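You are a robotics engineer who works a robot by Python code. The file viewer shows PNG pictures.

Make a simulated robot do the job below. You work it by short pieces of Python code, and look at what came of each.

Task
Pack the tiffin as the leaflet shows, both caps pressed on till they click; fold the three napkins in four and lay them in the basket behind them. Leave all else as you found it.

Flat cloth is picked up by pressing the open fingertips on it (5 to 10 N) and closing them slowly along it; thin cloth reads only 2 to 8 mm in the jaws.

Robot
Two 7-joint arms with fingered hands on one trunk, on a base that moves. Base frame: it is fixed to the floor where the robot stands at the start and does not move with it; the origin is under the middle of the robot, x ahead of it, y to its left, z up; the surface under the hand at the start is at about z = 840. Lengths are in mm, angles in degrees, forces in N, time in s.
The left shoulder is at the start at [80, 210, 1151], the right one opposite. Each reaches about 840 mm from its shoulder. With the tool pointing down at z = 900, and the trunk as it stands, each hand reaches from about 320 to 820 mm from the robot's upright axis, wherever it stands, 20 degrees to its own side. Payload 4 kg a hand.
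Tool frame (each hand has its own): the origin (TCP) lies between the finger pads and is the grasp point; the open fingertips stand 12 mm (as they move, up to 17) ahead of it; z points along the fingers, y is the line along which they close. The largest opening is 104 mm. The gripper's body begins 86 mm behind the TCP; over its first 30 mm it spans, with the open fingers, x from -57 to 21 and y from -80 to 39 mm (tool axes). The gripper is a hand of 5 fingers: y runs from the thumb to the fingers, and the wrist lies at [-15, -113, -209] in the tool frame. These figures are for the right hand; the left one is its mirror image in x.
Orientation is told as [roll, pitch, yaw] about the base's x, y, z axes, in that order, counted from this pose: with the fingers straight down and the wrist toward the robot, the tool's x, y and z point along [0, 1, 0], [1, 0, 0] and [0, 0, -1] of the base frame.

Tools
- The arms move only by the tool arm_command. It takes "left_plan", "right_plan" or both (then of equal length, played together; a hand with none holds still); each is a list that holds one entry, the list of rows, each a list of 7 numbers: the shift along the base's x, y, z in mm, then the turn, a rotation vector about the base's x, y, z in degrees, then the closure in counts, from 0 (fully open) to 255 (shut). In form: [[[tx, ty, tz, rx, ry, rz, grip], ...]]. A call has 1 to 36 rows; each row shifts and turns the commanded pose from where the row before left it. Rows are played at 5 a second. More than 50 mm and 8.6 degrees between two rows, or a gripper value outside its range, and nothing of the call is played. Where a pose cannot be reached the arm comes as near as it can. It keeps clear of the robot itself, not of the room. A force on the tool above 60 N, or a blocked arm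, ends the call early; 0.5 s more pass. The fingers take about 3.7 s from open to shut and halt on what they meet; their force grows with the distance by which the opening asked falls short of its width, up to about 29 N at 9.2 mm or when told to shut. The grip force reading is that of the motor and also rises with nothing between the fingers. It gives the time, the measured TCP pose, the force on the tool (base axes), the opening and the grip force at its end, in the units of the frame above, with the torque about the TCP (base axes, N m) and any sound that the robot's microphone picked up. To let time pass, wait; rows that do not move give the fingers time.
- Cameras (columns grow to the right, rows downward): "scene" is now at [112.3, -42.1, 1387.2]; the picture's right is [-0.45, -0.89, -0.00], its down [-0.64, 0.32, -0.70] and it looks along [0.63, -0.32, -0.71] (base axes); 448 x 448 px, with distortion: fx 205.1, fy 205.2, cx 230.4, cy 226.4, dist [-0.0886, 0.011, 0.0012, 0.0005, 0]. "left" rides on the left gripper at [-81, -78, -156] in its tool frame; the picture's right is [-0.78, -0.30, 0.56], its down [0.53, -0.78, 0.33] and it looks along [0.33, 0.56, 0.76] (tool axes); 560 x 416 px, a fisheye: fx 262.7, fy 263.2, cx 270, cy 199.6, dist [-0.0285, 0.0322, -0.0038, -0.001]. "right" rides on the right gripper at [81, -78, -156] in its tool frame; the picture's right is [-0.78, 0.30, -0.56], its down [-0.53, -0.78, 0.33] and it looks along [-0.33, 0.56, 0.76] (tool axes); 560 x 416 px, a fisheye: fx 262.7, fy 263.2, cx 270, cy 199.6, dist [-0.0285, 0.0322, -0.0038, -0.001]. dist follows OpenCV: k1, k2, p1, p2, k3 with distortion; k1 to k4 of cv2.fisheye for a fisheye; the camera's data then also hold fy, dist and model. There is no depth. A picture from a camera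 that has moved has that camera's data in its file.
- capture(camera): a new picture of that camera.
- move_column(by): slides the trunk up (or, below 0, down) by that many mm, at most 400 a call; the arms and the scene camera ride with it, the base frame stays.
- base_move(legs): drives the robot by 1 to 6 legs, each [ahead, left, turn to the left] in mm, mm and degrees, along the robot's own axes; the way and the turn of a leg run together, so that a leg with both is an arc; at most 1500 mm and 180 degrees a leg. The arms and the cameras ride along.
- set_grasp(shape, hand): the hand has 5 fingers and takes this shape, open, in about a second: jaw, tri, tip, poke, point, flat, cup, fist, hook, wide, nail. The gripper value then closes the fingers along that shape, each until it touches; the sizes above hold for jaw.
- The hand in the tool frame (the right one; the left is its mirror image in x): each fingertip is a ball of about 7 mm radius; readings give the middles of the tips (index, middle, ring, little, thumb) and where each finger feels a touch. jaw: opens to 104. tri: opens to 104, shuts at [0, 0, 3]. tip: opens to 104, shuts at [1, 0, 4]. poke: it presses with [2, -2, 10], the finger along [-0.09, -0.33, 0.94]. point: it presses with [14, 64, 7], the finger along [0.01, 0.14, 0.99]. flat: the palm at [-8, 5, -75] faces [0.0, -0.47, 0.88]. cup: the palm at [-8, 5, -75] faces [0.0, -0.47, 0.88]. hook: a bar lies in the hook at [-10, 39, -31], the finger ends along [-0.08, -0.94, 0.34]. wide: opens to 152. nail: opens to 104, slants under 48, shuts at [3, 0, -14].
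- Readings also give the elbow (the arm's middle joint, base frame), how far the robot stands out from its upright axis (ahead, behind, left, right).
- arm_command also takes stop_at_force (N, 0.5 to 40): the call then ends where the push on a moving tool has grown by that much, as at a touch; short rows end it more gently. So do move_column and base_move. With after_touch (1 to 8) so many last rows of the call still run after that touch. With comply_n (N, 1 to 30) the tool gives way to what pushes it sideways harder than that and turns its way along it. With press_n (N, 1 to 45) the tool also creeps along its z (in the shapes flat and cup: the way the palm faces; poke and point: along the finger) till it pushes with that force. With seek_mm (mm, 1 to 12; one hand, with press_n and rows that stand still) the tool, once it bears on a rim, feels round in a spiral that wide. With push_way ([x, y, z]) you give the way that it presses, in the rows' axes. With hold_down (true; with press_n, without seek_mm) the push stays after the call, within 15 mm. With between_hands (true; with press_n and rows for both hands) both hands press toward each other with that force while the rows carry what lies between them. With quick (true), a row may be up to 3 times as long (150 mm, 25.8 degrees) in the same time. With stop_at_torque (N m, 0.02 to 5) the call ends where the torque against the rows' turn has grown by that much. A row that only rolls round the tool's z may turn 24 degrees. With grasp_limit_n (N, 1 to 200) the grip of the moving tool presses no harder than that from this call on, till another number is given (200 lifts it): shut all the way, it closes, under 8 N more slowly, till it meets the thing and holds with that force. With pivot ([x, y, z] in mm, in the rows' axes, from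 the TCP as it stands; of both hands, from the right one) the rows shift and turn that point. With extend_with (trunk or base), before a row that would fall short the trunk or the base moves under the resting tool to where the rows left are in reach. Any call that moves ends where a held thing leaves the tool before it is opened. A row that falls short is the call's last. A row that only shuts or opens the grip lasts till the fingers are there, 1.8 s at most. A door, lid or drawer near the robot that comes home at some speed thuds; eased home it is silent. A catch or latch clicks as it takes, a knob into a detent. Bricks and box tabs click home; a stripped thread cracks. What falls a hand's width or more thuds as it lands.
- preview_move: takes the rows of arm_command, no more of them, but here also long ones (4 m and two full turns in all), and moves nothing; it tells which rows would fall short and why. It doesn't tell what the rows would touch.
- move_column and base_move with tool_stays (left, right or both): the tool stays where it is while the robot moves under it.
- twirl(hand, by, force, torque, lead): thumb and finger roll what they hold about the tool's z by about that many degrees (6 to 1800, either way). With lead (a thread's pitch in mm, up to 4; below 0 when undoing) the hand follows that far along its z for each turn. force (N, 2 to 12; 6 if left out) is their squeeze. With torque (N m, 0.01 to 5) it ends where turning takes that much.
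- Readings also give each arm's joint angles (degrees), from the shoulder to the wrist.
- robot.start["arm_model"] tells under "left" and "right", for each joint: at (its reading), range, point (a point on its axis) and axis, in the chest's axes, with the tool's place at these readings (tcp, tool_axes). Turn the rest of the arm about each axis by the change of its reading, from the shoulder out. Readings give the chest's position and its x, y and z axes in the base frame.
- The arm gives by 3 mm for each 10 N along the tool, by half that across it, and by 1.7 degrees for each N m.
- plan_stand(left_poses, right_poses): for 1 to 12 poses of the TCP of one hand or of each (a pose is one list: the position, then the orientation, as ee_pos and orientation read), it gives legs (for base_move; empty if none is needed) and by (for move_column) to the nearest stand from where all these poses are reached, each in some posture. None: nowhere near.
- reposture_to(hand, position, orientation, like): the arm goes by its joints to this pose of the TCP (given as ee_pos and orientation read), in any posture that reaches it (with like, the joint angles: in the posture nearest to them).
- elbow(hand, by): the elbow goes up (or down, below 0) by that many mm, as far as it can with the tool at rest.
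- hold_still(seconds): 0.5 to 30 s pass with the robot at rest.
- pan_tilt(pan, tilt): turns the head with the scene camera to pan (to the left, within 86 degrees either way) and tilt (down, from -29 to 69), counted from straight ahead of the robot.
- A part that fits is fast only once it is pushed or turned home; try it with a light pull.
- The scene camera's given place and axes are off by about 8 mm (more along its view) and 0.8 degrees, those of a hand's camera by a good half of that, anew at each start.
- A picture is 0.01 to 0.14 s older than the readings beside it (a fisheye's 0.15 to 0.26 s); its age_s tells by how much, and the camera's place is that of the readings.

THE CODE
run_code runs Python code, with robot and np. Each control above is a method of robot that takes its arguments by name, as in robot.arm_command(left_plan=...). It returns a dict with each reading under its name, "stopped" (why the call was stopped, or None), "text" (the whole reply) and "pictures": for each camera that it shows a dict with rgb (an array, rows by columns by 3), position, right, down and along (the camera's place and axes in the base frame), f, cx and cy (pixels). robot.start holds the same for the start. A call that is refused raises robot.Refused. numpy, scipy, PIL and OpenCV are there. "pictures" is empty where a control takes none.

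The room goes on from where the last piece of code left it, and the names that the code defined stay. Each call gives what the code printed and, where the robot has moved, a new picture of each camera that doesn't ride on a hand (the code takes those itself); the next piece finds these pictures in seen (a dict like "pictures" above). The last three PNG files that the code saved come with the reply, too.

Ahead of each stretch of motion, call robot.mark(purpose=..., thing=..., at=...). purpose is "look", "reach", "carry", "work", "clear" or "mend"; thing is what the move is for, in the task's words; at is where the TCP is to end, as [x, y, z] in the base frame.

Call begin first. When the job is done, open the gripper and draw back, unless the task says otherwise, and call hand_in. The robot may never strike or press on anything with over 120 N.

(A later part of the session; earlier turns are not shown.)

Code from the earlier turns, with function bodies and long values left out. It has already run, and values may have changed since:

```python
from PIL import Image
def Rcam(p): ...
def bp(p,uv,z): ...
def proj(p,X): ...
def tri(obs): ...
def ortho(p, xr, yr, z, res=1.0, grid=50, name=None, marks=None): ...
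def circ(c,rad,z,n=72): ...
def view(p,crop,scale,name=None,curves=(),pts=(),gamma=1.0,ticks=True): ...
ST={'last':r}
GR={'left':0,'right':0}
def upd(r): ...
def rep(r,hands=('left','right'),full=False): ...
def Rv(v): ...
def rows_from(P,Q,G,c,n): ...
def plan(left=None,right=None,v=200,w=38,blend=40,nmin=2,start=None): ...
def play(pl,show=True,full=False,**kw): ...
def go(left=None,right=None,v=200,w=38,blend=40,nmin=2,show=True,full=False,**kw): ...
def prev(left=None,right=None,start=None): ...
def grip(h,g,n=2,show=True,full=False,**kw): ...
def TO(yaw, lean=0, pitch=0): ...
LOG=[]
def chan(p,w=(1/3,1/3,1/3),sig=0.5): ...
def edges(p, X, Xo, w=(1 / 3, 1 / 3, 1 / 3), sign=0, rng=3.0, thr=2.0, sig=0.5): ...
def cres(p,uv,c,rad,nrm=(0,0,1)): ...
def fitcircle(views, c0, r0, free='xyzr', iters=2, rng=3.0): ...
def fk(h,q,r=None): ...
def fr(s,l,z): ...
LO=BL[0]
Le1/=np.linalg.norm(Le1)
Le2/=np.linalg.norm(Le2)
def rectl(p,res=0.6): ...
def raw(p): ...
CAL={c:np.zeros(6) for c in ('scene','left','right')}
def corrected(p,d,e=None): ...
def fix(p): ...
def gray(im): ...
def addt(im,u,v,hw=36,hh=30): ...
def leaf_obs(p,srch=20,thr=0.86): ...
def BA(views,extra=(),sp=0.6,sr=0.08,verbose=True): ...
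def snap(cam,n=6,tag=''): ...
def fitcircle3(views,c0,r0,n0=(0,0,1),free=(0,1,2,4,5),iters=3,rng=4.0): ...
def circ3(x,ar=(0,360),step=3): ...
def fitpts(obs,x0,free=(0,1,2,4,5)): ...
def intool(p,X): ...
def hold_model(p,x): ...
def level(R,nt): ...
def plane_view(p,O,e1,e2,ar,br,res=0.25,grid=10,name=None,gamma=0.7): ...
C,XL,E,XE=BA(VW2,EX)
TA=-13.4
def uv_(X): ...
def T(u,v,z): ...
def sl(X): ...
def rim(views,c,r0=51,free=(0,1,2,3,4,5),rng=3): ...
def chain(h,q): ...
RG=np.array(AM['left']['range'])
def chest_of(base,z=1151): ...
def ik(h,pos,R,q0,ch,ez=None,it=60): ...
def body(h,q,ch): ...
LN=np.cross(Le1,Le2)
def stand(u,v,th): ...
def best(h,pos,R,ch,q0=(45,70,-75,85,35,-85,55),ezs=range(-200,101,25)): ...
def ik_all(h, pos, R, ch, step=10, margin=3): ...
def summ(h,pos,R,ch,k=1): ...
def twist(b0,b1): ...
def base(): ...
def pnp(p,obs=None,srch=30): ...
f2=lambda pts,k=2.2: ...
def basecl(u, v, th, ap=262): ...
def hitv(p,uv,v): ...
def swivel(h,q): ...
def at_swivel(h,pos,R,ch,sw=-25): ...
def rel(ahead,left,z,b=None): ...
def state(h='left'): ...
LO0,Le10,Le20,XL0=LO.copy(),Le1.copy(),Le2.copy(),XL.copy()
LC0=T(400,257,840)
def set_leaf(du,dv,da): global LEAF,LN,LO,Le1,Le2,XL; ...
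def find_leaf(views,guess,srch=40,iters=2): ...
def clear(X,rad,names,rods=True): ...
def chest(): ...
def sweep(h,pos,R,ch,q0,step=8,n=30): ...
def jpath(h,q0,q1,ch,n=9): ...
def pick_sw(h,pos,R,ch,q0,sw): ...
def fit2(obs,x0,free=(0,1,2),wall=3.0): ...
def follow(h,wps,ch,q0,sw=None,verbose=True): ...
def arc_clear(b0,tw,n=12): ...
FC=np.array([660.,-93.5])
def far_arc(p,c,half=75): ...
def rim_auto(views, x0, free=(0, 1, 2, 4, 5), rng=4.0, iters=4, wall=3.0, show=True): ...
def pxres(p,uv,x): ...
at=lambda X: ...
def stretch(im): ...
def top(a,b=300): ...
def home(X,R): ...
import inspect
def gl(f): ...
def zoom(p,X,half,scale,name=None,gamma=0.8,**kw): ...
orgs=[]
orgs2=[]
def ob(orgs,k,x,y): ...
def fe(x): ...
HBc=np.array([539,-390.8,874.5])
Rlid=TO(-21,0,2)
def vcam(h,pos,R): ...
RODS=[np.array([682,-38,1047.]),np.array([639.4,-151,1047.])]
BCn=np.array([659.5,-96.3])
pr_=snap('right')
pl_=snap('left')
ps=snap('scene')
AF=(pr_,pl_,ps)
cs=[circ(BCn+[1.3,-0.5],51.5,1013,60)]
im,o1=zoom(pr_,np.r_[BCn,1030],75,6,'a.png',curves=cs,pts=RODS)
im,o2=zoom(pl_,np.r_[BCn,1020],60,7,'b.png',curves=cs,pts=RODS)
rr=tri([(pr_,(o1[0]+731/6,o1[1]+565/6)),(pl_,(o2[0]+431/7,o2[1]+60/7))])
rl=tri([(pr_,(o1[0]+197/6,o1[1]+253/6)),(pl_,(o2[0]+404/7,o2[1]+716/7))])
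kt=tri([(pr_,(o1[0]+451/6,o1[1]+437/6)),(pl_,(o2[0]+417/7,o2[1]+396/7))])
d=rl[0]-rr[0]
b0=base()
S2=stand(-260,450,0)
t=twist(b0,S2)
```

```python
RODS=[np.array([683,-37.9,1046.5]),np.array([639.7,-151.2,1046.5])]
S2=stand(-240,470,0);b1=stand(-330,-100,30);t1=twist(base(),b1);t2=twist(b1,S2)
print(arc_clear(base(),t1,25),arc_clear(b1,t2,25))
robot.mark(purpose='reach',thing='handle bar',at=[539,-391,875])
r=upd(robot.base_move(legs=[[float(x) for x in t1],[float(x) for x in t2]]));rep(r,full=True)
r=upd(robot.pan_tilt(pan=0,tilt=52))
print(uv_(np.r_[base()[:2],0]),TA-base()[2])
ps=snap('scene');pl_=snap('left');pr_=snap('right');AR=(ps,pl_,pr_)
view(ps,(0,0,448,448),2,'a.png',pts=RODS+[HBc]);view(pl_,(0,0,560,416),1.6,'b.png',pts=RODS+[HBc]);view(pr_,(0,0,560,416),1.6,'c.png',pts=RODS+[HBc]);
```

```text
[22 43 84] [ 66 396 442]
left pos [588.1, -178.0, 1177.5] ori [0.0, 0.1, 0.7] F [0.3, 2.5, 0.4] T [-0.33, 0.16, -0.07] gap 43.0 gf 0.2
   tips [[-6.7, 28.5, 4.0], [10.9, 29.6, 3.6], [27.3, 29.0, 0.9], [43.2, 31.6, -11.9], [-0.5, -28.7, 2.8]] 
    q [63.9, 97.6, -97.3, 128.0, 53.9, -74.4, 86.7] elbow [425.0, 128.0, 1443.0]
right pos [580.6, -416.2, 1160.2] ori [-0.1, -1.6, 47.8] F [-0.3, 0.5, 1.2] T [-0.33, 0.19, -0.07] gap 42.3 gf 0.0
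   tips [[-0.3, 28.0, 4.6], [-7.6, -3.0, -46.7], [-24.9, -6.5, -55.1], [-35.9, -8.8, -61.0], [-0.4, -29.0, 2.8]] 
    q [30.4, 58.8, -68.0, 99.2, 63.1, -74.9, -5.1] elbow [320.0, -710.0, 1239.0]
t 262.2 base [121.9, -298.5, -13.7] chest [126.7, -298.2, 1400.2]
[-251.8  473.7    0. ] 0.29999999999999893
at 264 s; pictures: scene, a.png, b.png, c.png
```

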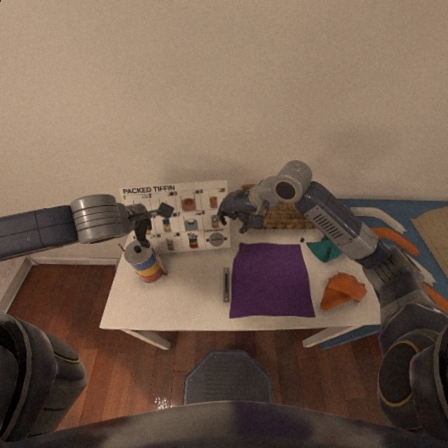

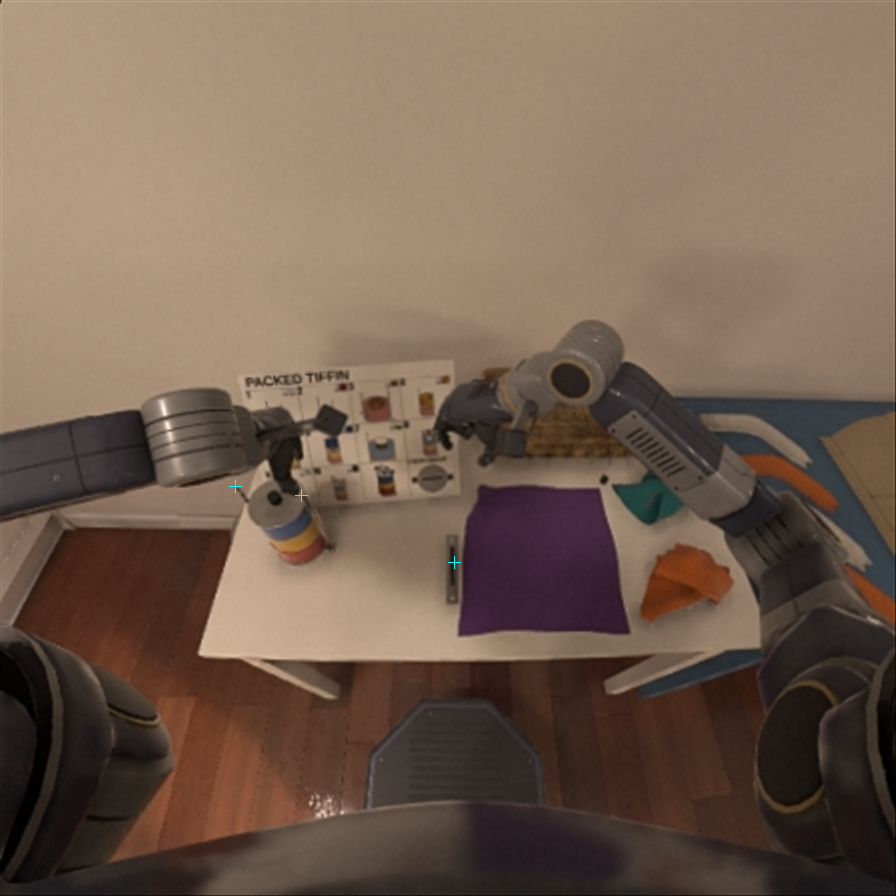

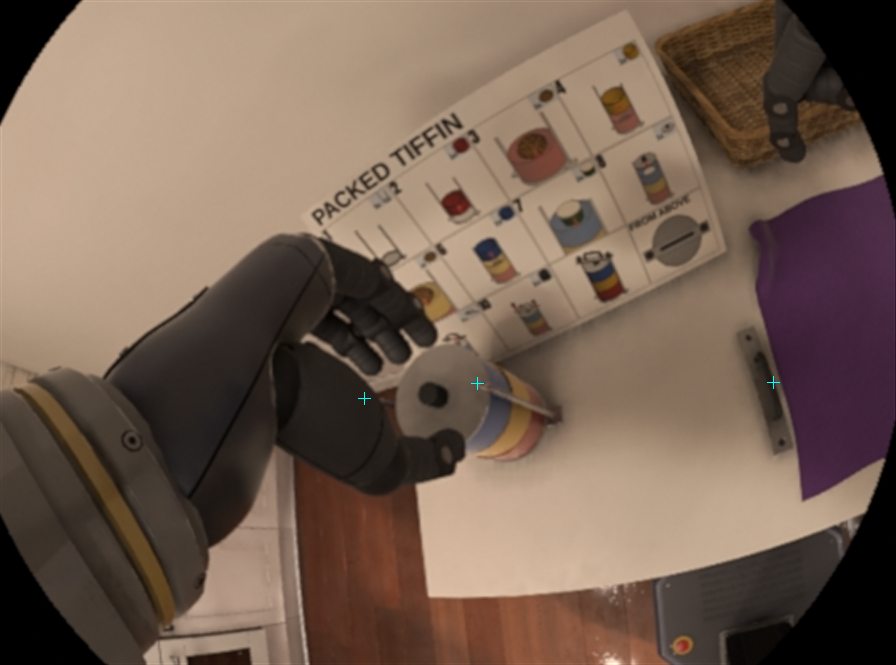

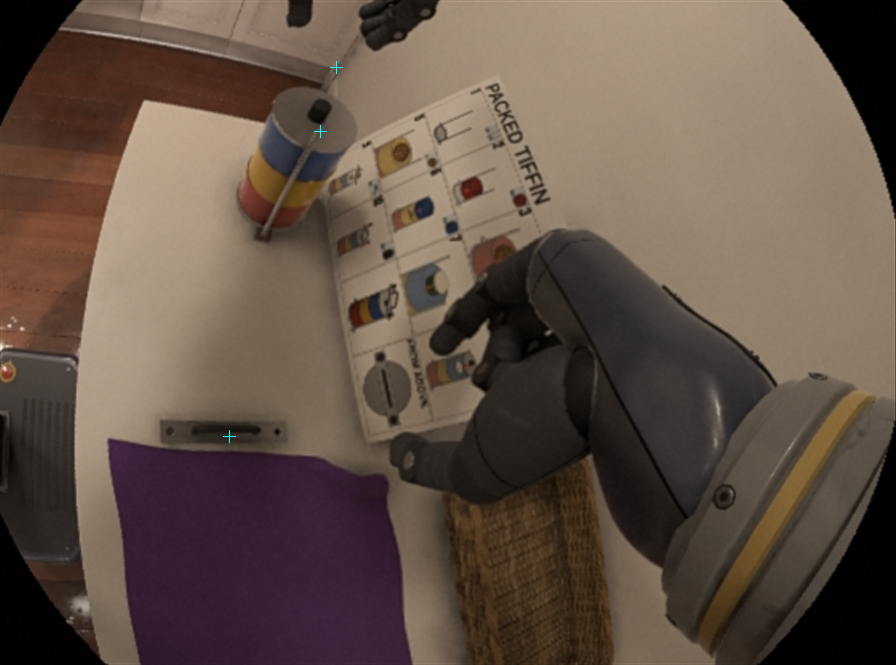

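```python
def quad(items,name,gamma=0.8,**kw):
    ims=[];O=[]
    for p,X,h in items:
        im,o=zoom(p,X,h,225/h,gamma=gamma,**kw);ims.append(im[:448,:448]);O.append((p,o,225/h))
    while len(ims)%2: ims.append(np.zeros_like(ims[0]))
    Image.fromarray(np.vstack([np.hstack(ims[i:i+2]) for i in range(0,len(ims),2)])).save(name);return O
def qo(O,k,x,y):
    p,o,s=O[k];return (p,(o[0]+(x-448*(k%2))/s,o[1]+(y-448*(k//2))/s))
KNt=np.array([661.8,-95.9,1031.4])
O1=quad([(pl_,KNt,45),(pr_,KNt,35),(pl_,HBc-[0,0,25],45),(pr_,HBc-[0,0,25],45)],'a.png')
CP=[np.array([690,-795,848.]),np.array([680,-950,848.])]
ortho(ps,(330,1000),(-1150,-300),842,res=1.0,name='b.png');
```

```text
at 264 s; pictures: a.png, b.png
```

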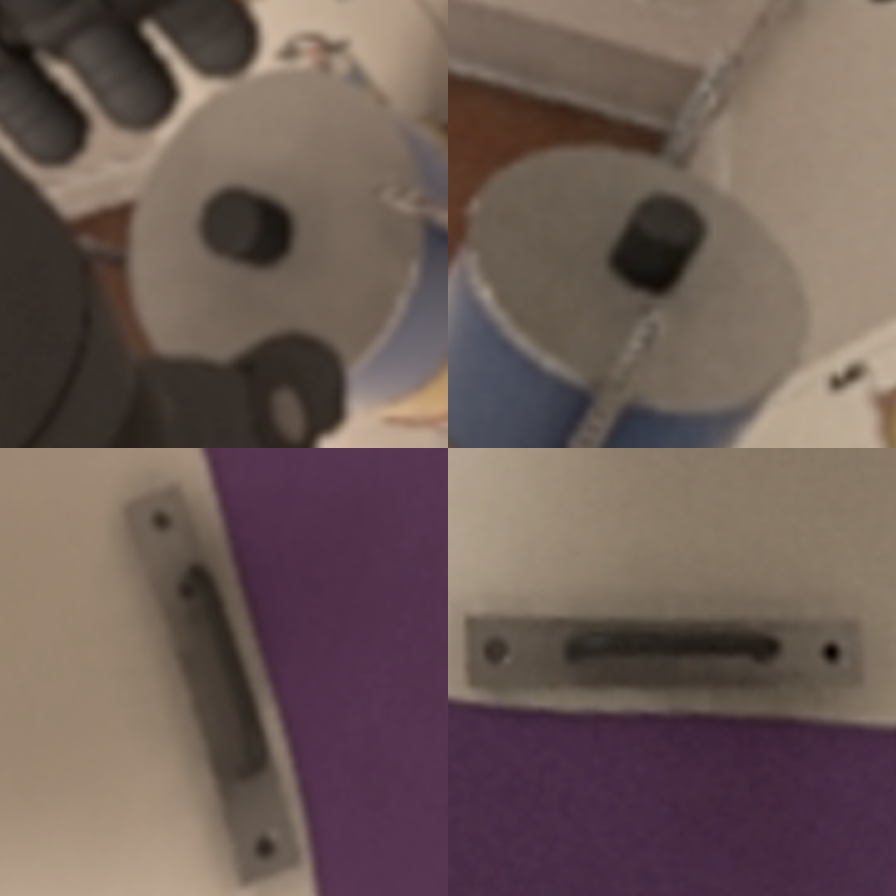

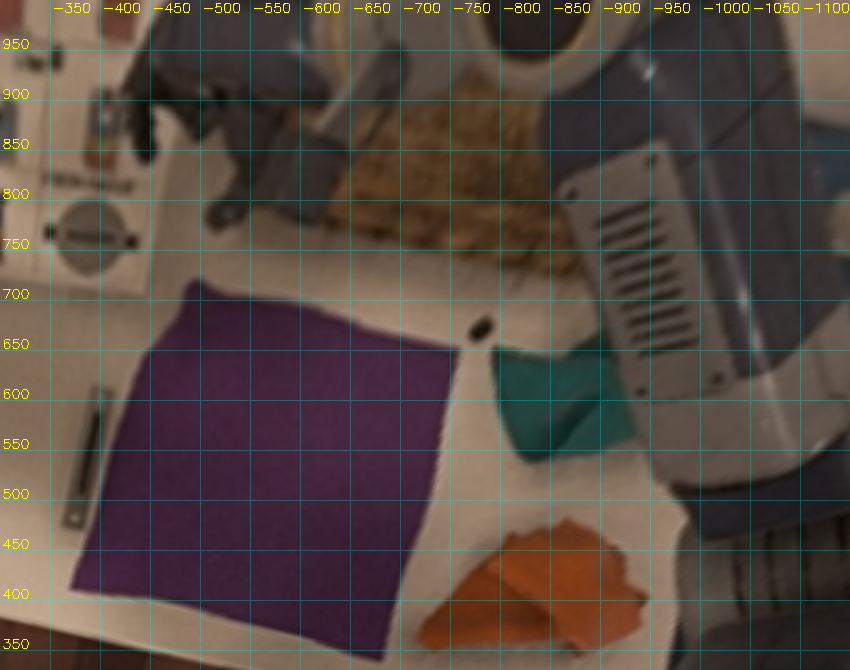

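```python
print('knob',tri([qo(O1,0,231,222),qo(O1,1,670,222)]))
print('rodR',tri([qo(O1,0,389,194),qo(O1,1,653,320)]), bp(*qo(O1,0,389,194),1046.),bp(*qo(O1,1,653,320),1046.))
print('rodL',bp(*qo(O1,1,720,62),1046.))
hf=tri([qo(O1,2,161,520),qo(O1,3,830,652)]);hn=tri([qo(O1,2,265,848),qo(O1,3,496,652)]);print(hf,hn,np.linalg.norm(hf[0]-hn[0]))
for k,pts in ((2,[(161,520),(265,848),(128,500),(178,485),(245,885),(298,863)]),(3,[(830,652),(496,652),(862,620),(862,684),(467,617),(467,686)])):
    print([bp(*qo(O1,k,*q),845.)[:2] for q in pts])
ql=ST['last']['left_joint angles'];qr=ST['last']['right_joint angles'];print(swivel('left',ql),swivel('right',qr))
Rbar=TO(-12.8-90,0,1);Rrod=TO(-21,0,1);RC=(RODS[0]+RODS[1])/2
for tz in (1400,1300,1220):
    ch=chest_of(base(),tz);print('trunk',tz)
    follow('left',[(HBc+[0,0,150],TO(-70,0,1)),(HBc+[0,0,60],Rbar),(HBc,Rbar),(RC+[0,0,60],Rrod),(RC+[0,0,15],Rrod)],ch,ql,sw=swivel('left',ql))
    follow('right',[(CP[0]+[0,0,100],TO(-30,0,2)),(CP[0],TO(-30,0,2)),(CP[1],TO(-45,0,2)),(RODS[1]+[0,0,10],TO(35,0,2)),(RODS[0]+[0,0,10],TO(40,0,2))],ch,qr,sw=swivel('right',qr))
```

```text
knob (array([ 658.3, -100.8, 1036.6]), [array([0.1, 0.5]), array([0.4, 0. ])])
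rodR (array([ 636.4, -153.4, 1050.3]), [array([0.1, 0.3]), array([0.3, 0. ])]) [ 638.7 -151.8 1046. ] [ 638.7 -149.  1046. ]
rodL [ 682.4  -35.3 1046. ]
(array([ 596.1, -397.4,  857.6]), [array([0.1, 0.5]), array([0.5, 0. ])]) (array([ 479.3, -371.8,  856.7]), [array([0. , 0.1]), array([0.1, 0. ])]) 119.50192670335821
[array([ 599.3, -401.3]), array([ 478.7, -374.6]), array([ 612.6, -394.5]), array([ 606.4, -414.6]), array([ 471.6, -362.2]), array([ 467.6, -382.9])]
[array([ 598.6, -396.5]), array([ 479.5, -370.5]), array([ 614.2, -388.1]), array([ 606.9, -410.6]), array([ 472.2, -357.1]), array([ 466.5, -379.6])]
9.941696337229965 -37.077589321383286
trunk 1400
  [ 175.3  466.8 1024.5] sw 12 range -58 49 [  32.   80. -119.  101.   49.  -29.   37.] {'leaf': (179, 'fing'), 'wall': (422, 'fing'), 'arm': 319, 'table': 347, 'rod': (192, 'flange')}
  FAIL [175.3 466.8 934.5] [  12.   85. -145.   75.    8.   17.   70.] 3
  [175.3 466.8 874.5] sw 11 range -9 43 [  23.   62. -123.   64.  -57.   26.  106.] {'leaf': (138, 'fing'), 'wall': (439, 'wrist'), 'arm': 192, 'table': 197, 'rod': (79, 'wrist')}
  FAIL [ 225.7  150.2 1106.5] [  54.  121. -145.  107.   -0.   -7.  131.] 19
  FAIL [ 225.7  150.2 1061.5] [  56.  111. -145.  103.    7.  -12.  116.] 3
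  [415.9 825.  948. ] sw -36 range -113 47 [ 37.  52. -66.  43.  29. -41.  30.] {'leaf': (254, 'cam'), 'wall': (189, 'fing'), 'arm': 348, 'table': 268, 'rod': (499, 'cam')}
  [415.9 825.  848. ] sw -38 range -115 49 [ 18.  52. -55.   8.  39. -18.  15.] {'leaf': (231, 'cam'), 'wall': (189, 'fing'), 'arm': 321, 'table': 168, 'rod': (495, 'cam')}
  FAIL [442.1 978.1 848. ] [ 18.  65. -49.   4.  69. -12. -14.] 296
  [ 217.8  210.4 1056.5] sw -37 range -102 54 [-24.  59. -63.  56.  33. -56.  28.] {'leaf': (116, 'fing'), 'wall': (376, 'fing'), 'arm': 311, 'table': 328, 'rod': (51, 'thumb')}
  FAIL [ 233.6   90.1 1056.5] [-55.  77. -53.   4.  51. -38.   3.] 146
trunk 1300
  [ 175.3  466.8 1024.5] sw 11 range -61 55 [  35.   92. -107.  109.   68.  -39.   29.] {'leaf': (179, 'fing'), 'wall': (422, 'fing'), 'arm': 319, 'table': 347, 'rod': (192, 'flange')}
  [175.3 466.8 934.5] sw 11 range -67 41 [  31.   81. -114.   89.  110.  -35.  -47.] {'leaf': (166, 'fing'), 'wall': (430, 'wrist'), 'arm': 222, 'table': 257, 'rod': (105, 'wrist')}
  [175.3 466.8 874.5] sw 9 range -66 39 [  29.   72. -117.   81.  109.  -32.  -53.] {'leaf': (138, 'fing'), 'wall': (432, 'wrist'), 'arm': 192, 'table': 197, 'rod': (71, 'fore')}
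  [ 225.7  150.2 1106.5] sw 11 range -40 38 [ 81. 101. -95. 109.  82. -47.  27.] {'leaf': (127, 'fing'), 'wall': (374, 'fing'), 'arm': 343, 'table': 429, 'rod': (89, 'thumb')}
  [ 225.7  150.2 1061.5] sw 11 range -64 45 [  80.   96. -101.  109.   74.  -43.   30.] {'leaf': (105, 'fing'), 'wall': (374, 'fing'), 'arm': 321, 'table': 384, 'rod': (65, 'fing')}
  [415.9 825.  948. ] sw -36 range -110 44 [ 42.  58. -66.  58.  32. -56.  31.] {'leaf': (254, 'cam'), 'wall': (189, 'fing'), 'arm': 348, 'table': 224, 'rod': (499, 'cam')}
  [415.9 825.  848. ] sw -35 range -107 49 [ 37.  52. -67.  43.  30. -41.  31.] {'leaf': (231, 'cam'), 'wall': (189, 'fing'), 'arm': 321, 'table': 168, 'rod': (495, 'cam')}
  FAIL [442.1 978.1 848. ] [ 20.  69. -51.   4.  53. -23.   3.] 26
  [ 217.8  210.4 1056.5] sw -35 range -102 51 [-23.  68. -61.  62.  39. -68.  28.] {'leaf': (116, 'fing'), 'wall': (376, 'fing'), 'arm': 311, 'table': 269, 'rod': (51, 'thumb')}
  [ 233.6   90.1 1056.5] sw -36 range -117 43 [-53.  85. -54.   5.  51. -49.   4.] {'leaf': (87, 'fing'), 'wall': (363, 'fing'), 'arm': 271, 'table': 350, 'rod': (49, 'thumb')}
trunk 1220
  [ 175.3  466.8 1024.5] sw 10 range -64 37 [ 37. 100. -94. 110.  84. -47.  23.] {'leaf': (179, 'fing'), 'wall': (422, 'fing'), 'arm': 319, 'table': 347, 'rod': (188, 'fore')}
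  [175.3 466.8 934.5] sw 10 range -70 43 [  33.   89. -106.   95.  113.  -42.  -41.] {'leaf': (166, 'fing'), 'wall': (428, 'wrist'), 'arm': 222, 'table': 257, 'rod': (99, 'fore')}
  [175.3 466.8 874.5] sw 10 range -64 41 [  32.   82. -111.   90.  109.  -38.  -44.] {'leaf': (138, 'fing'), 'wall': (429, 'wrist'), 'arm': 192, 'table': 197, 'rod': (62, 'fore')}
  [ 225.7  150.2 1106.5] sw 12 range -49 28 [ 83. 109. -83. 106.  98. -55.  21.] {'leaf': (127, 'fing'), 'wall': (374, 'fing'), 'arm': 343, 'table': 366, 'rod': (89, 'thumb')}
  [ 225.7  150.2 1061.5] sw 7 range -62 33 [ 82. 101. -87. 108.  87. -54.  24.] {'leaf': (105, 'fing'), 'wall': (374, 'fing'), 'arm': 321, 'table': 366, 'rod': (65, 'fing')}
  [415.9 825.  948. ] sw -40 range -109 43 [ 41.  63. -59.  64.  34. -68.  28.] {'leaf': (254, 'cam'), 'wall': (189, 'fing'), 'arm': 348, 'table': 165, 'rod': (499, 'cam')}
  [415.9 825.  848. ] sw -34 range -109 46 [ 42.  57. -68.  56.  32. -53.  31.] {'leaf': (231, 'cam'), 'wall': (189, 'fing'), 'arm': 321, 'table': 141, 'rod': (495, 'cam')}
  [442.1 978.1 848. ] sw -39 range -115 47 [ 34.  67. -54.  19.  37. -42.  20.] {'leaf': (362, 'cam'), 'wall': (168, 'fing'), 'arm': 427, 'table': 168, 'rod': (577, 'upper')}
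  [ 217.8  210.4 1056.5] sw -38 range -105 47 [-25.  76. -54.  62.  42. -78.  26.] {'leaf': (116, 'fing'), 'wall': (376, 'fing'), 'arm': 306, 'table': 224, 'rod': (51, 'thumb')}
  [ 233.6   90.1 1056.5] sw -39 range -120 40 [-53.  92. -50.   4.  49. -56.   3.] {'leaf': (87, 'fing'), 'wall': (363, 'fing'), 'arm': 271, 'table': 310, 'rod': (49, 'thumb')}
at 264 s; pictures: none, as the robot has not moved
```

```python
RbarR=TO(-12.6+90,0,1)
for tz in (1400,1300):
    ch=chest_of(base(),tz);print('trunk',tz)
    follow('right',[(HBc+[0,0,60],RbarR),(HBc,RbarR),(HBc+[30,60,200],TO(40,0,1)),(RC+[0,0,60],Rrod),(RC+[0,0,15],Rrod)],ch,qr,sw=swivel('right',qr))
prev(right=[(HBc+[0,0,60],RbarR),(HBc,RbarR),(HBc+[30,60,200],TO(40,0,1)),(RC+[0,0,60],Rrod),(RC+[0,0,15],Rrod)],left=[(T(130,-70,1100),TO(-55,0,10))]);
print(RG)
for pos,R in [(T(130,-70,1100),TO(-55,0,10)),(T(200,-60,1080),TO(-75,0,15)),(T(260,-70,1080),TO(-85,0,20))]:
    p=vcam('left',pos,R);print('cam',uv_(p['position']),[(np.round(proj(p,X)),round(np.linalg.norm(X-p['position']))) for X in RODS])
    follow('left',[(pos,R)],chest(),ql,sw=10)
```

```text
trunk 1400
  [175.3 466.8 934.5] sw -38 range -90 30 [ 31.  41. -84.  73.  73. -58. -59.] {'leaf': (147, 'fing'), 'wall': (431, 'wrist'), 'arm': 260, 'table': 257, 'rod': (179, 'fing')}
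  [175.3 466.8 874.5] sw -38 range -91 29 [ 27.  37. -83.  62.  76. -52. -69.] {'leaf': (118, 'fing'), 'wall': (434, 'wrist'), 'arm': 232, 'table': 197, 'rod': (179, 'fing')}
  [ 190.6  401.5 1074.5] sw -38 range -92 37 [ 20.  50. -79.  96.  41. -66.  15.] {'leaf': (173, 'fing'), 'wall': (405, 'fing'), 'arm': 352, 'table': 294, 'rod': (126, 'fing')}
  FAIL [ 225.7  150.2 1106.5] [-62.  82. -56.   4.  18. -73.  80.] 125
  FAIL [ 225.7  150.2 1061.5] [-65.  79. -56.   4.  18. -67.  82.] 154
trunk 1300
  [175.3 466.8 934.5] sw -37 range -90 32 [ 32.  48. -79.  87.  74. -68. -46.] {'leaf': (147, 'fing'), 'wall': (427, 'wrist'), 'arm': 260, 'table': 188, 'rod': (179, 'fing')}
  [175.3 466.8 874.5] sw -39 range -90 30 [ 32.  43. -82.  79.  72. -62. -54.] {'leaf': (118, 'fing'), 'wall': (429, 'wrist'), 'arm': 232, 'table': 172, 'rod': (179, 'fing')}
  [ 190.6  401.5 1074.5] sw -37 range -94 44 [ 15.  60. -67. 100.  50. -79.  18.] {'leaf': (173, 'fing'), 'wall': (405, 'fing'), 'arm': 352, 'table': 234, 'rod': (126, 'fing')}
  FAIL [ 225.7  150.2 1106.5] [-63.  91. -60.   4.  25. -78.  73.] 36
  FAIL [ 225.7  150.2 1061.5] [-63.  87. -61.   4.  24. -75.  75.] 43
right hand would fall short: row 4, 5 (row 4: joint 4 at its end (1 is at the shoulder); short by 6.0 mm and 1.0 degrees; no clear posture reaches the last pose from here; it does with the base 71.0 mm ahead and 71.0 to the left; with extend_with the robot looks for a place from which the rows are in reach)
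left fingertips at the last pose, as now bent (base frame): [[630.0, 114.0, 1101.0], [645.0, 123.0, 1101.0], [658.0, 133.0, 1105.0], [671.0, 142.0, 1117.0], [603.0, 163.0, 1092.0]]
right fingertips at the last pose, as now bent (base frame): [[687.0, -105.0, 1058.0], [655.0, -101.0, 1108.0], [645.0, -115.0, 1116.0], [640.0, -125.0, 1123.0], [634.0, -84.0, 1058.0]]
[[-107.  107.]
 [ -66.  124.]
 [-147.  147.]
 [   2.  147.]
 [-164.  164.]
 [-115.  115.]
 [-172.  172.]]
cam [  -4.9  -76.7 1241. ] [(array([297., 125.]), 350), (array([337.,  65.]), 412)]
  [ 130.  -70. 1100.] sw 10 range -17 55 [  96.   84. -105.   61.  -39.   69.   87.] {'leaf': (227, 'fing'), 'wall': (465, 'fing'), 'arm': 448, 'table': 436, 'rod': (128, 'fing')}
cam [  69.8 -123.  1211.3] [(array([296., 141.]), 315), (array([320.,  82.]), 400)]
  [ 200.  -60. 1080.] sw 8 range -26 54 [  69.   77. -101.   23.  -36.   93.   67.] {'leaf': (158, 'fing'), 'wall': (404, 'fing'), 'arm': 372, 'table': 418, 'rod': (91, 'fing')}
cam [ 139.3 -165.  1200.6] [(array([326., 135.]), 313), (array([335.,  87.]), 413)]
  FAIL [ 260.  -70. 1080.] [  33.   76.  -87.    4.  134. -113. -142.] 262
at 264 s; pictures: scene
```

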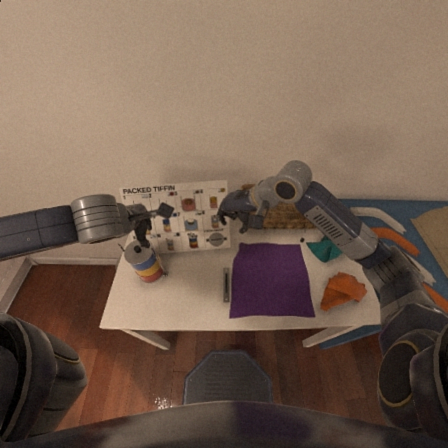

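```python
EP=lambda i:0 if i<=35 else (1 if 37<=i<=98 else (2 if i>=104 else None))
LP={0:(0,0,0),1:(-15.5,75.8,3.5),2:(10.1,3.3,5.0)}
OBS=[]
for i,p in enumerate(LOG):
    e=EP(i)
    if e is None: continue
    set_leaf(*LP[e])
    vd=(LO+200*Le1+150*Le2)-p['position'];vd/=np.linalg.norm(vd)
    if vd@LN>-0.2: continue
    try: o=leaf_obs(p,srch=28,thr=0.86)
    except Exception as ex: continue
    o={k:uv for k,uv in o.items() if ((XL[k]-p['position'])@LN)/np.linalg.norm(XL[k]-p['position'])<-0.3}
    if len(o)>=3: OBS.append((i,e,o))
set_leaf(*LP[2])
print(len(OBS),sum(len(o) for _,_,o in OBS))
print([(i,LOG[i]['cam'][0],len(o)) for i,e,o in OBS])
```

```text
92 1256
[(0, 'l', 9), (1, 'r', 16), (2, 's', 17), (3, 'r', 12), (4, 'l', 11), (5, 'r', 12), (6, 'r', 11), (7, 'l', 7), (8, 's', 17), (9, 'r', 11), (10, 'l', 6), (11, 'r', 9), (12, 'l', 6), (13, 'r', 9), (14, 'l', 11), (15, 's', 25), (16, 'r', 6), (17, 'r', 10), (18, 'l', 5), (19, 'r', 7), (20, 'l', 7), (21, 'r', 16), (22, 'l', 12), (23, 's', 20), (24, 'r', 14), (25, 'l', 10), (26, 'r', 17), (27, 'l', 10), (28, 's', 24), (29, 'r', 6), (30, 's', 22), (32, 'r', 23), (34, 's', 24), (35, 'r', 15), (37, 's', 17), (38, 'r', 16), (40, 's', 22), (41, 'r', 16), (49, 's', 24), (50, 'r', 4), (51, 'l', 9), (52, 'r', 4), (53, 'l', 8), (55, 'l', 8), (56, 'r', 3), (57, 'l', 9), (58, 'r', 4), (60, 'r', 18), (61, 's', 21), (63, 'l', 17), (64, 'l', 5), (65, 'r', 13), (66, 'l', 7), (67, 'r', 14), (68, 'l', 17), (69, 'r', 16), (72, 'l', 19), (73, 'r', 15), (74, 'l', 14), (75, 'r', 13), (76, 'l', 14), (77, 'r', 11), (78, 'l', 17), (79, 'r', 15), (83, 'l', 16), (84, 'l', 15), (85, 's', 9), (86, 'l', 15), (87, 'r', 13), (88, 's', 5), (89, 'l', 22), (90, 'r', 13), (92, 'r', 15), (93, 's', 18), (95, 'r', 15), (96, 's', 18), (97, 'l', 5),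 (98, 'r', 15), (104, 'l', 24), (105, 'r', 7), (106, 's', 15), (107, 'r', 6), (108, 'r', 10), (109, 'l', 23), (110, 'r', 11), (111, 'l', 24), (112, 'r', 14), (113, 'l', 24), (114, 's', 16), (115, 's', 21), (116, 'l', 21), (117, 'r', 19)]
at 264 s; pictures: none, as the robot has not moved
```

```python
from scipy.sparse import lil_matrix
stands=[]
def sid(p):
    b=tuple(np.round(np.array(p['base'])/3))
    for k,s in enumerate(stands):
        if np.abs(np.array(s)-p['base']).max()<2: return k
    stands.append(p['base']);return len(stands)-1
SI=[sid(LOG[i]) for i,e,o in OBS];print(stands)
cams=['scene','left','right'];nS=len(stands);nP=len(OBS)
def unpack(x):
    return x[:90].reshape(30,3),x[90:96].reshape(2,3),x[96:114].reshape(3,6),x[114:114+3*nS].reshape(nS,3),x[114+3*nS:].reshape(nP,6)
def campose(p,cal,so,pe):
    q=corrected(p,cal);c=np.r_[p['base'][:2],0];Rz=Rv([0,0,so[2]])
    pos=c+Rz@(q['position']-c)+[so[0],so[1],0]+pe[:3];R=Rv(pe[3:])@Rz@Rcam(q)
    q['position']=pos;q['right'],q['down'],q['along']=R.T;return q
def resid(x,parts=False):
    X0,Lp_,C,S,PE=unpack(x);out=[]
    Xe=[X0]+[LC0+(X0-LC0)@Rv([0,0,l[2]]).T+T(l[0],l[1],0)-T(0,0,0) for l in Lp_]
    for n,(i,e,o) in enumerate(OBS):
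        p=LOG[i];q=campose(p,C[cams.index(p['cam'])],S[SI[n]],PE[n])
        out.append(((proj(q,Xe[e][list(o)])-np.array(list(o.values())))/0.3).ravel())
    if parts: return out
    sig=np.array([[6,6,9,.6,.6,.6],[3,3,5,.35,.35,.35],[3,3,5,.35,.35,.35]])
    Ss=np.tile([2.,2.,.15],(nS,1));Ss[0]=0.01
    return np.concatenate(out+[(C/sig).ravel(),(S/Ss).ravel(),(PE/[.5,.5,.5,.08,.08,.08]).ravel()])
x0=np.r_[XL0.ravel(),LP[1],LP[2],np.concatenate([CAL[c] for c in cams]),np.zeros(3*nS+6*nP)]
m=len(resid(x0));Sp=lil_matrix((m,len(x0)),dtype=int);r_=0
for n,(i,e,o) in enumerate(OBS):
    ci=cams.index(LOG[i]['cam'])
    for k in o:
        cols=list(range(3*k,3*k+3))+(list(range(87+3*e,90+3*e)) if e else [])+list(range(96+6*ci,102+6*ci))+list(range(114+3*SI[n],117+3*SI[n]))+list(range(114+3*nS+6*n,120+3*nS+6*n))
        Sp[r_,cols]=1;Sp[r_+1,cols]=1;r_+=2
for c in range(96,len(x0)): Sp[r_,c]=1;r_+=1
from scipy.optimize._numdiff import approx_derivative,group_columns
import time;t0=time.time()
grp=group_columns(Sp.tocsr());nobs=2*sum(len(o) for _,_,o in OBS);x=x0.copy()
for it in range(6):
    f0=resid(x);J=approx_derivative(resid,x,method='2-point',abs_step=1e-3,f0=f0,sparsity=(Sp.tocsr(),grp)).toarray()
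    w=np.ones(m);w[:nobs]=1/np.sqrt(1+(f0[:nobs]/2)**2)
    H=(J*w[:,None]).T@(J*w[:,None])+1e-6*np.eye(len(x));x=x-np.linalg.solve(H,J.T@(w*w*f0))
    print(it,np.median(np.abs(f0[:nobs]))*0.3,round(time.time()-t0))
X0_,Lp_,C_,S_,PE_=unpack(x);sd=unpack(np.sqrt(np.diag(np.linalg.inv(H))))
np.set_printoptions(precision=2)
print(C_,'\n',sd[2],'\n',S_,Lp_,PE_.std(0));np.set_printoptions(precision=1)
```

```text
[[-0.7, -0.1, -0.2], [84.5, 248.3, -29.8], [518.7, 486.1, -87.3], [593.0, 356.3, -103.2], [246.5, 291.6, -37.9], [575.6, 378.3, -82.5], [121.9, -298.5, -13.7]]
0 0.3232681720639619 1
1 0.04523283023436875 1
2 0.04360343977400305 2
3 0.04401971753624423 2
4 0.04402450491113541 3
5 0.04400857861739382 3
[[-5.73 -2.7  -6.72 -0.65  0.64 -0.65]
 [ 3.34  2.41 -5.26 -0.37 -0.15 -0.42]
 [ 1.12 -0.3   3.15 -0.45  0.21  0.25]] 
 [[0.99 1.2  1.11 0.07 0.06 0.05]
 [0.85 0.6  0.92 0.05 0.04 0.05]
 [0.78 0.71 0.9  0.04 0.04 0.05]] 
 [[-0.    0.    0.  ]
 [ 0.04  1.    0.02]
 [ 0.47  0.3  -0.01]
 [ 0.77 -0.   -0.04]
 [ 0.13 -1.17  0.03]
 [ 0.31 -0.38 -0.01]
 [-0.04 -0.61  0.02]] [[-16.05  75.26   3.5 ]
 [  9.33   2.38   4.67]] [0.16 0.19 0.29 0.03 0.04 0.03]
at 264 s; pictures: none, as the robot has not moved
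```

```python
src=inspect.getsource(resid).replace('[2.,2.,.15]','[.3,.3,.03]');exec(src)
for it in range(4):
    f0=resid(x);J=approx_derivative(resid,x,method='2-point',abs_step=1e-3,f0=f0,sparsity=(Sp.tocsr(),grp)).toarray()
    w=np.ones(m);w[:nobs]=1/np.sqrt(1+(f0[:nobs]/2)**2)
    H=(J*w[:,None]).T@(J*w[:,None])+1e-6*np.eye(len(x));x=x-np.linalg.solve(H,J.T@(w*w*f0))
X0_,Lp_,C_,S_,PE_=unpack(x);sd=unpack(np.sqrt(np.diag(np.linalg.inv(H))))
np.set_printoptions(precision=2);print(C_,'\n',sd[2]);np.set_printoptions(precision=1)
CAL_old=dict(CAL)
for c,v in zip(cams,C_): CAL[c]=v.copy()
for p in LOG: fix(p)
print('knob',tri([qo(O1,0,231,222),qo(O1,1,670,222)]))
print('rodR',tri([qo(O1,0,389,194),qo(O1,1,653,320)]))
hf=tri([qo(O1,2,161,520),qo(O1,3,830,652)]);hn=tri([qo(O1,2,265,848),qo(O1,3,496,652)]);print(hf,hn,np.linalg.norm(hf[0]-hn[0]))
print('side: holes',tri([ob(orgs2,0,76,179),ob(orgs2,1,533,161),ob(orgs2,2,303,561),ob(orgs2,3,556,590)]),tri([ob(orgs2,0,392,269),ob(orgs2,1,827,276),ob(orgs2,2,158,781),ob(orgs2,3,796,752)]))
a,b=AF[0],AF[1]
oR=[(a,(o1[0]+731/6,o1[1]+565/6)),(b,(o2[0]+431/7,o2[1]+60/7))];oL=[(a,(o1[0]+197/6,o1[1]+253/6)),(b,(o2[0]+404/7,o2[1]+716/7))];oK=[(a,(o1[0]+451/6,o1[1]+437/6)),(b,(o2[0]+417/7,o2[1]+396/7))]
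print(tri(oR),tri(oL),tri(oK),sep='\n')
print('all',tri(oR+[qo(O1,0,389,194),qo(O1,1,653,320)]),tri(oL+[qo(O1,1,720,62)]),tri(oK+[qo(O1,0,231,222),qo(O1,1,670,222)]),sep='\n')
print('lid knob on table',tri([ob(orgs,0,231,240),ob(orgs,1,683,232),ob(orgs,2,253,641),ob(orgs,3,695,650)]))
```

```text
[[-5.74 -2.77 -6.94 -0.66  0.64 -0.66]
 [ 3.31  2.42 -5.34 -0.38 -0.15 -0.42]
 [ 1.15 -0.25  3.07 -0.45  0.2   0.24]] 
 [[0.91 1.14 1.07 0.06 0.06 0.05]
 [0.79 0.53 0.89 0.05 0.04 0.05]
 [0.74 0.62 0.86 0.04 0.04 0.04]]
knob (array([ 658.7,  -98.3, 1032.3]), [array([0.1, 0.3]), array([0.3, 0. ])])
rodR (array([ 636. , -152.2, 1047.1]), [array([0. , 0.1]), array([0., 0.])])
(array([ 594.9, -398.4,  852.8]), [array([0.1, 0.5]), array([0.5, 0. ])]) (array([ 477.1, -372.5,  852. ]), [array([0. , 0.1]), array([0.1, 0. ])]) 120.62969665829947
side: holes (array([ 596.9, -403.7,  843.8]), [array([0.1, 0.1]), array([0.2, 0.7]), array([-0.3, -0.6]), array([ 0.3, -0.5])]) (array([ 476.2, -376.6,  844.8]), [array([ 0.1, -0. ]), array([0.5, 0.5]), array([-0.4, -1.1]), array([ 0.4, -0.5])])
(array([ 638.5, -150.2, 1044.7]), [array([-0.6,  0. ]), array([-0.2, -0.6])])
(array([ 681.9,  -36.6, 1045.5]), [array([0.1, 0. ]), array([0. , 0.1])])
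(array([ 660.7,  -94.8, 1029.9]), [array([-0.3,  0. ]), array([-0.1, -0.3])])
all
(array([ 638. , -150.4, 1044.4]), [array([-0.7,  0.5]), array([ 0.1, -0.6]), array([-0.6, -0.2]), array([0.3, 0.5])])
(array([ 681.6,  -36.6, 1044.8]), [array([-0.1,  0.5]), array([0.2, 0.2]), array([0.4, 0.1])])
(array([ 660.7,  -95.4, 1028.9]), [array([-0.2,  0.2]), array([-0.3, -0.4]), array([-0.6,  0.5]), array([0.2, 0.4])])
lid knob on table (array([521.5, -42.1, 869.2]), [array([ 0.4, -0.2]), array([-0.2,  0.1]), array([-0.1,  0.1]), array([ 0.1, -0.1])])
at 264 s; pictures: none, as the robot has not moved
```

```python
HF=[ob(orgs2,0,76,179),ob(orgs2,1,533,161),ob(orgs2,2,303,561),ob(orgs2,3,556,590),qo(O1,2,161,520),qo(O1,3,830,652)]
HN=[ob(orgs2,0,392,269),ob(orgs2,1,827,276),ob(orgs2,2,158,781),ob(orgs2,3,796,752),qo(O1,2,265,848),qo(O1,3,496,652)]
hf=tri(HF);hn=tri(HN);print(hf,hn,np.linalg.norm(hf[0]-hn[0]),sep='\n')
for n,(i,e,o) in enumerate(OBS):
    if i>=104: print(i,LOG[i]['cam'],np.round(PE_[n],2).tolist())
print('top',tri([ob(orgs2,0,236,160),ob(orgs2,1,684,178),ob(orgs2,2,232,724),ob(orgs2,3,697,632),qo(O1,2,232,670),qo(O1,3,675,645)]))
O2=quad([(LOG[104],HBc-[0,0,20],38),(LOG[108],HBc-[0,0,20],42),(LOG[86],HBc-[0,0,20],52),(LOG[97],HBc-[0,0,20],42)],'a.png',pts=[hf[0],hn[0]])
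```

```text
(array([ 596.9, -400.9,  846.4]), [array([-0.2,  0.2]), array([-0. ,  1.1]), array([-1.6,  0.1]), array([ 0.3, -0.4]), array([ 0.2, -0.1]), array([1. , 1.5])])
(array([ 477. , -374.2,  847.5]), [array([-0.1, -0.1]), array([0.2, 0.8]), array([-1.5, -0.7]), array([ 0.3, -0.5]), array([ 0.3, -0.2]), array([0.2, 1.3])])
122.80832150766179
104 left [-0.07, -0.32, -0.1, -0.01, 0.01, -0.04]
105 right [0.2, 0.43, -0.23, 0.04, 0.03, 0.09]
106 scene [0.02, -0.05, -0.03, -0.0, -0.0, 0.01]
107 right [-0.07, 0.04, -0.05, 0.0, 0.01, -0.0]
108 right [0.06, 0.24, -0.28, 0.04, 0.04, 0.04]
109 left [0.2, -0.25, -0.17, -0.02, -0.01, -0.01]
110 right [-0.21, 0.31, -0.1, 0.03, 0.05, 0.03]
111 left [-0.09, 0.06, 0.01, -0.03, 0.02, -0.03]
112 right [0.02, -0.11, -0.16, -0.05, 0.01, 0.01]
113 left [0.01, -0.33, -0.13, -0.01, 0.01, -0.04]
114 scene [0.05, -0.05, -0.07, -0.0, -0.0, 0.01]
115 scene [-0.18, 0.03, -0.02, -0.0, 0.05, 0.02]
116 left [-0.13, 0.37, -0.14, 0.02, 0.04, 0.07]
117 right [0.18, -0.38, -0.16, -0.05, -0.01, -0.07]
top (array([ 535.8, -388.4,  873.7]), [array([-1.1,  0.6]), array([ 0.2, -0.3]), array([-2.8, -0.1]), array([ 0.2, -0.1]), array([ 0.5, -0.9]), array([0.3, 2.2])])
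at 264 s; pictures: a.png
```

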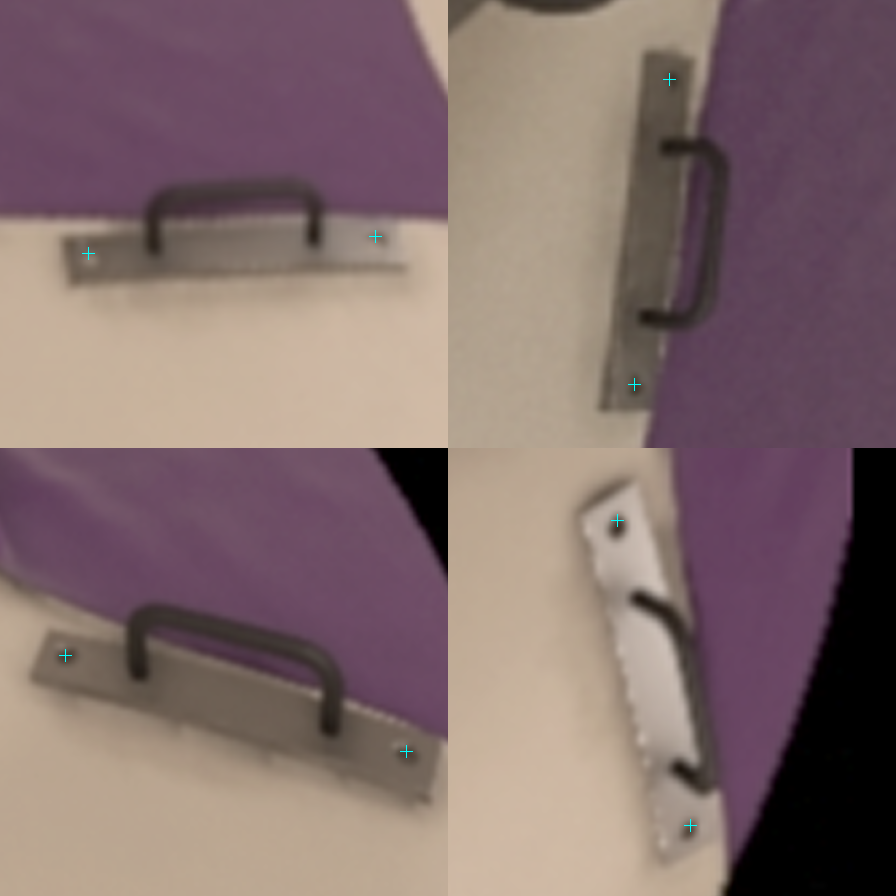

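```python
RODS=[np.array([681.7,-36.6,1045.]),np.array([638.2,-150.4,1045.])];RC=(RODS[0]+RODS[1])/2
HBc=np.array([536.8,-387.8,874.5]);Rbar=TO(-102.5,0,1.5)
robot.mark(purpose='reach',thing='handle bar',at=[float(v) for v in HBc])
r=upd(robot.set_grasp(shape='tri',hand='left'));GR['left']=0;print(r['left_fingertips'])
r=go(left=[(T(170,420,1140),TO(-58,0,1.5),130)],right=[(T(200,720,1150),TO(42,0,8),150)],v=220,full=True)
r=upd(robot.move_column(by=-130));rep(r,full=True)
ql=ST['last']['left_joint angles']
follow('left',[(T(172,440,975),TO(-80,0,1.5)),(HBc+[0,0,50],Rbar),(HBc,Rbar)],chest(),ql,sw=swivel('left',ql));
```

```text
[[-8.2, 57.9, 3.2], [9.0, 58.7, 4.3], [25.5, -8.9, -49.9], [37.2, -7.9, -56.6], [-0.2, -58.5, 2.3]]
  > left joints allow a turn about the tool's z of: [10.0, -130.0]
  > right joints allow a turn about the tool's z of: [100.0, -150.0]
left pos [544.3, -345.3, 1139.9] ori [0.0, -1.5, -58.1] F [1.1, 2.0, -0.2] T [-0.16, 0.23, -0.04] gap 50.4 gf 0.1
   tips [[-8.9, 31.8, 4.2], [9.6, 31.8, 3.1], [25.2, -7.3, -56.1], [35.5, -8.0, -61.8], [-0.4, -33.3, 3.0]] 
    q [43.8, 94.2, -106.0, 117.8, 58.9, -42.5, 44.7] elbow [499.0, 54.0, 1429.0]
right pos [503.9, -642.9, 1150.0] ori [-0.2, -7.9, 42.2] F [-0.9, 2.5, 1.2] T [-0.52, 0.08, -0.18] gap 42.3 gf 0.0
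   tips [[-0.3, 28.0, 4.6], [-7.6, -3.0, -46.7], [-24.9, -6.5, -55.1], [-35.9, -8.8, -61.0], [-0.4, -29.0, 2.8]] 
    q [73.3, 48.1, -64.4, 102.2, 80.1, -83.8, -41.3] elbow [144.0, -739.0, 1195.0]
t 268.4 base [121.9, -298.5, -13.7] chest [126.1, -298.8, 1401.2]
left pos [543.8, -345.1, 1010.0] ori [0.1, -1.5, -58.1] F [0.5, 2.1, 0.5] T [-0.19, 0.17, 0.06] gap 50.4 gf 0.1
   tips [[-8.9, 31.8, 4.2], [9.6, 31.8, 3.1], [25.2, -7.3, -56.1], [35.5, -8.0, -61.8], [-0.4, -33.3, 3.0]] 
    q [43.9, 93.9, -105.6, 117.9, 59.1, -43.0, 44.3] elbow [499.0, 55.0, 1296.0]
right pos [504.0, -643.2, 1020.9] ori [-0.3, -7.9, 42.2] F [-0.2, 1.5, 0.8] T [-0.14, 0.21, 0.04] gap 42.3 gf 0.1
   tips [[-0.3, 28.0, 4.6], [-7.6, -3.0, -46.7], [-24.9, -6.5, -55.1], [-35.9, -8.8, -61.0], [-0.4, -29.0, 2.8]] 
    q [73.3, 48.7, -64.6, 102.1, 80.6, -83.5, -41.1] elbow [145.0, -741.0, 1066.0]
t 270.6 base [121.9, -298.5, -13.7] chest [125.6, -298.7, 1270.5]
  [172. 440. 975.] sw 14 range -59 51 [  40.   91. -111.  106.   84.  -31.    2.] {'leaf': (162, 'fing'), 'wall': (432, 'fing'), 'arm': 282, 'table': 296, 'rod': (133, 'wrist')}
  [172.5 464.4 924.5] sw 11 range -67 41 [  32.   83. -112.   91.  110.  -36.  -45.] {'leaf': (163, 'fing'), 'wall': (433, 'wrist'), 'arm': 219, 'table': 246, 'rod': (96, 'wrist')}
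  [172.5 464.4 874.5] sw 14 range -65 39 [  29.   79. -119.   86.  113.  -30.  -52.] {'leaf': (139, 'fing'), 'wall': (435, 'wrist'), 'arm': 194, 'table': 196, 'rod': (69, 'fore')}
at 271 s; pictures: scene
```

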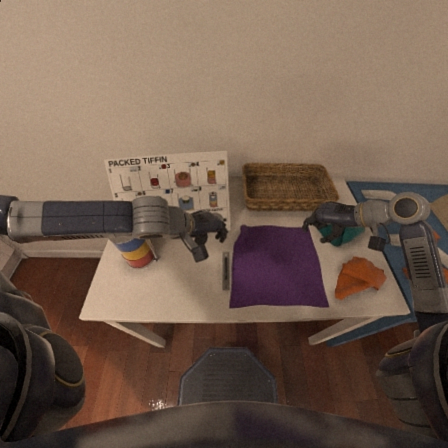

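```python
FC=np.array([660.,-93.5,0])[:len(FC)] if len(FC)==2 else np.array([660.,-93.5,FC[2]]);FA=-20.9
for sw in (-25,-10,0,25):
    follow('left',[(HBc+[0,0,50],Rbar),(HBc,Rbar)],chest(),ql,sw=sw)
print(swivel('left',ql))
r=go(left=[(HBc+[0,0,48],Rbar,150)],v=120,w=30,full=True)
ql=ST['last']['left_joint angles'];print(swivel('left',ql),clear(*body('left',ql,chest())))
pl_=snap('left');pr_=snap('right');ps=snap('scene');BV=(pl_,pr_,ps)
view(pl_,(0,0,560,416),1.6,'a.png',pts=[hf[0],hn[0]]);view(pr_,(0,0,560,416),1.6,'b.png',pts=[hf[0],hn[0]]+RODS)
O3=quad([(pl_,HBc-[0,0,20],90),(pr_,HBc-[0,0,20],56)],'c.png')
```

```text
[172.5 464.4 924.5] sw -24 range -64 41 [ 37.  59. -90.  91.  83. -60. -41.] {'leaf': (163, 'fing'), 'wall': (432, 'wrist'), 'arm': 219, 'table': 201, 'rod': (79, 'fore')}
  [172.5 464.4 874.5] sw -25 range -84 37 [ 37.  54. -93.  86.  81. -56. -47.] {'leaf': (139, 'fing'), 'wall': (434, 'wrist'), 'arm': 194, 'table': 182, 'rod': (62, 'fore')}
  [172.5 464.4 924.5] sw -12 range -64 41 [ 36.  67. -97.  91.  91. -52. -41.] {'leaf': (163, 'fing'), 'wall': (432, 'wrist'), 'arm': 219, 'table': 240, 'rod': (82, 'fore')}
  [172.5 464.4 874.5] sw -8 range -79 39 [  35.   65. -105.   86.   93.  -44.  -46.] {'leaf': (139, 'fing'), 'wall': (433, 'wrist'), 'arm': 194, 'table': 196, 'rod': (60, 'fore')}
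  [172.5 464.4 924.5] sw -1 range -64 41 [  35.   75. -105.   91.   99.  -44.  -42.] {'leaf': (163, 'fing'), 'wall': (432, 'wrist'), 'arm': 219, 'table': 246, 'rod': (88, 'fore')}
  [172.5 464.4 874.5] sw -2 range -73 39 [  34.   69. -108.   86.   97.  -41.  -47.] {'leaf': (139, 'fing'), 'wall': (433, 'wrist'), 'arm': 194, 'table': 196, 'rod': (61, 'fore')}
  [172.5 464.4 924.5] sw 27 range -64 41 [  27.   93. -123.   91.  131.  -26.  -56.] {'leaf': (163, 'fing'), 'wall': (436, 'wrist'), 'arm': 219, 'table': 246, 'rod': (94, 'wrist')}
  [172.5 464.4 874.5] sw 25 range -49 40 [  26.   85. -126.   86.  129.  -24.  -60.] {'leaf': (139, 'fing'), 'wall': (438, 'wrist'), 'arm': 194, 'table': 196, 'rod': (75, 'fore')}
11.500915769534915
  > left joints allow a turn about the tool's z of: [150.0, -10.0]
left pos [537.5, -387.8, 922.9] ori [0.1, -1.4, -102.5] F [0.4, 1.8, -0.1] T [-0.22, 0.06, 0.14] gap 43.7 gf 0.1
   tips [[-9.6, 28.0, 5.1], [9.0, 29.3, 3.7], [25.0, -7.3, -55.2], [37.2, -8.1, -60.8], [-0.2, -30.4, 2.7]] 
    q [33.9, 79.1, -109.4, 91.7, 104.5, -39.1, -43.2] elbow [522.0, 7.0, 1223.0]
t 272.9 base [121.9, -298.4, -13.7] chest [126.0, -299.0, 1272.6]
5.58023294851397 {'leaf': (163, 'fing'), 'wall': (434, 'wrist'), 'arm': 220, 'table': 245, 'rod': (92, 'fore')}
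at 273 s; pictures: scene, a.png, b.png, c.png
```

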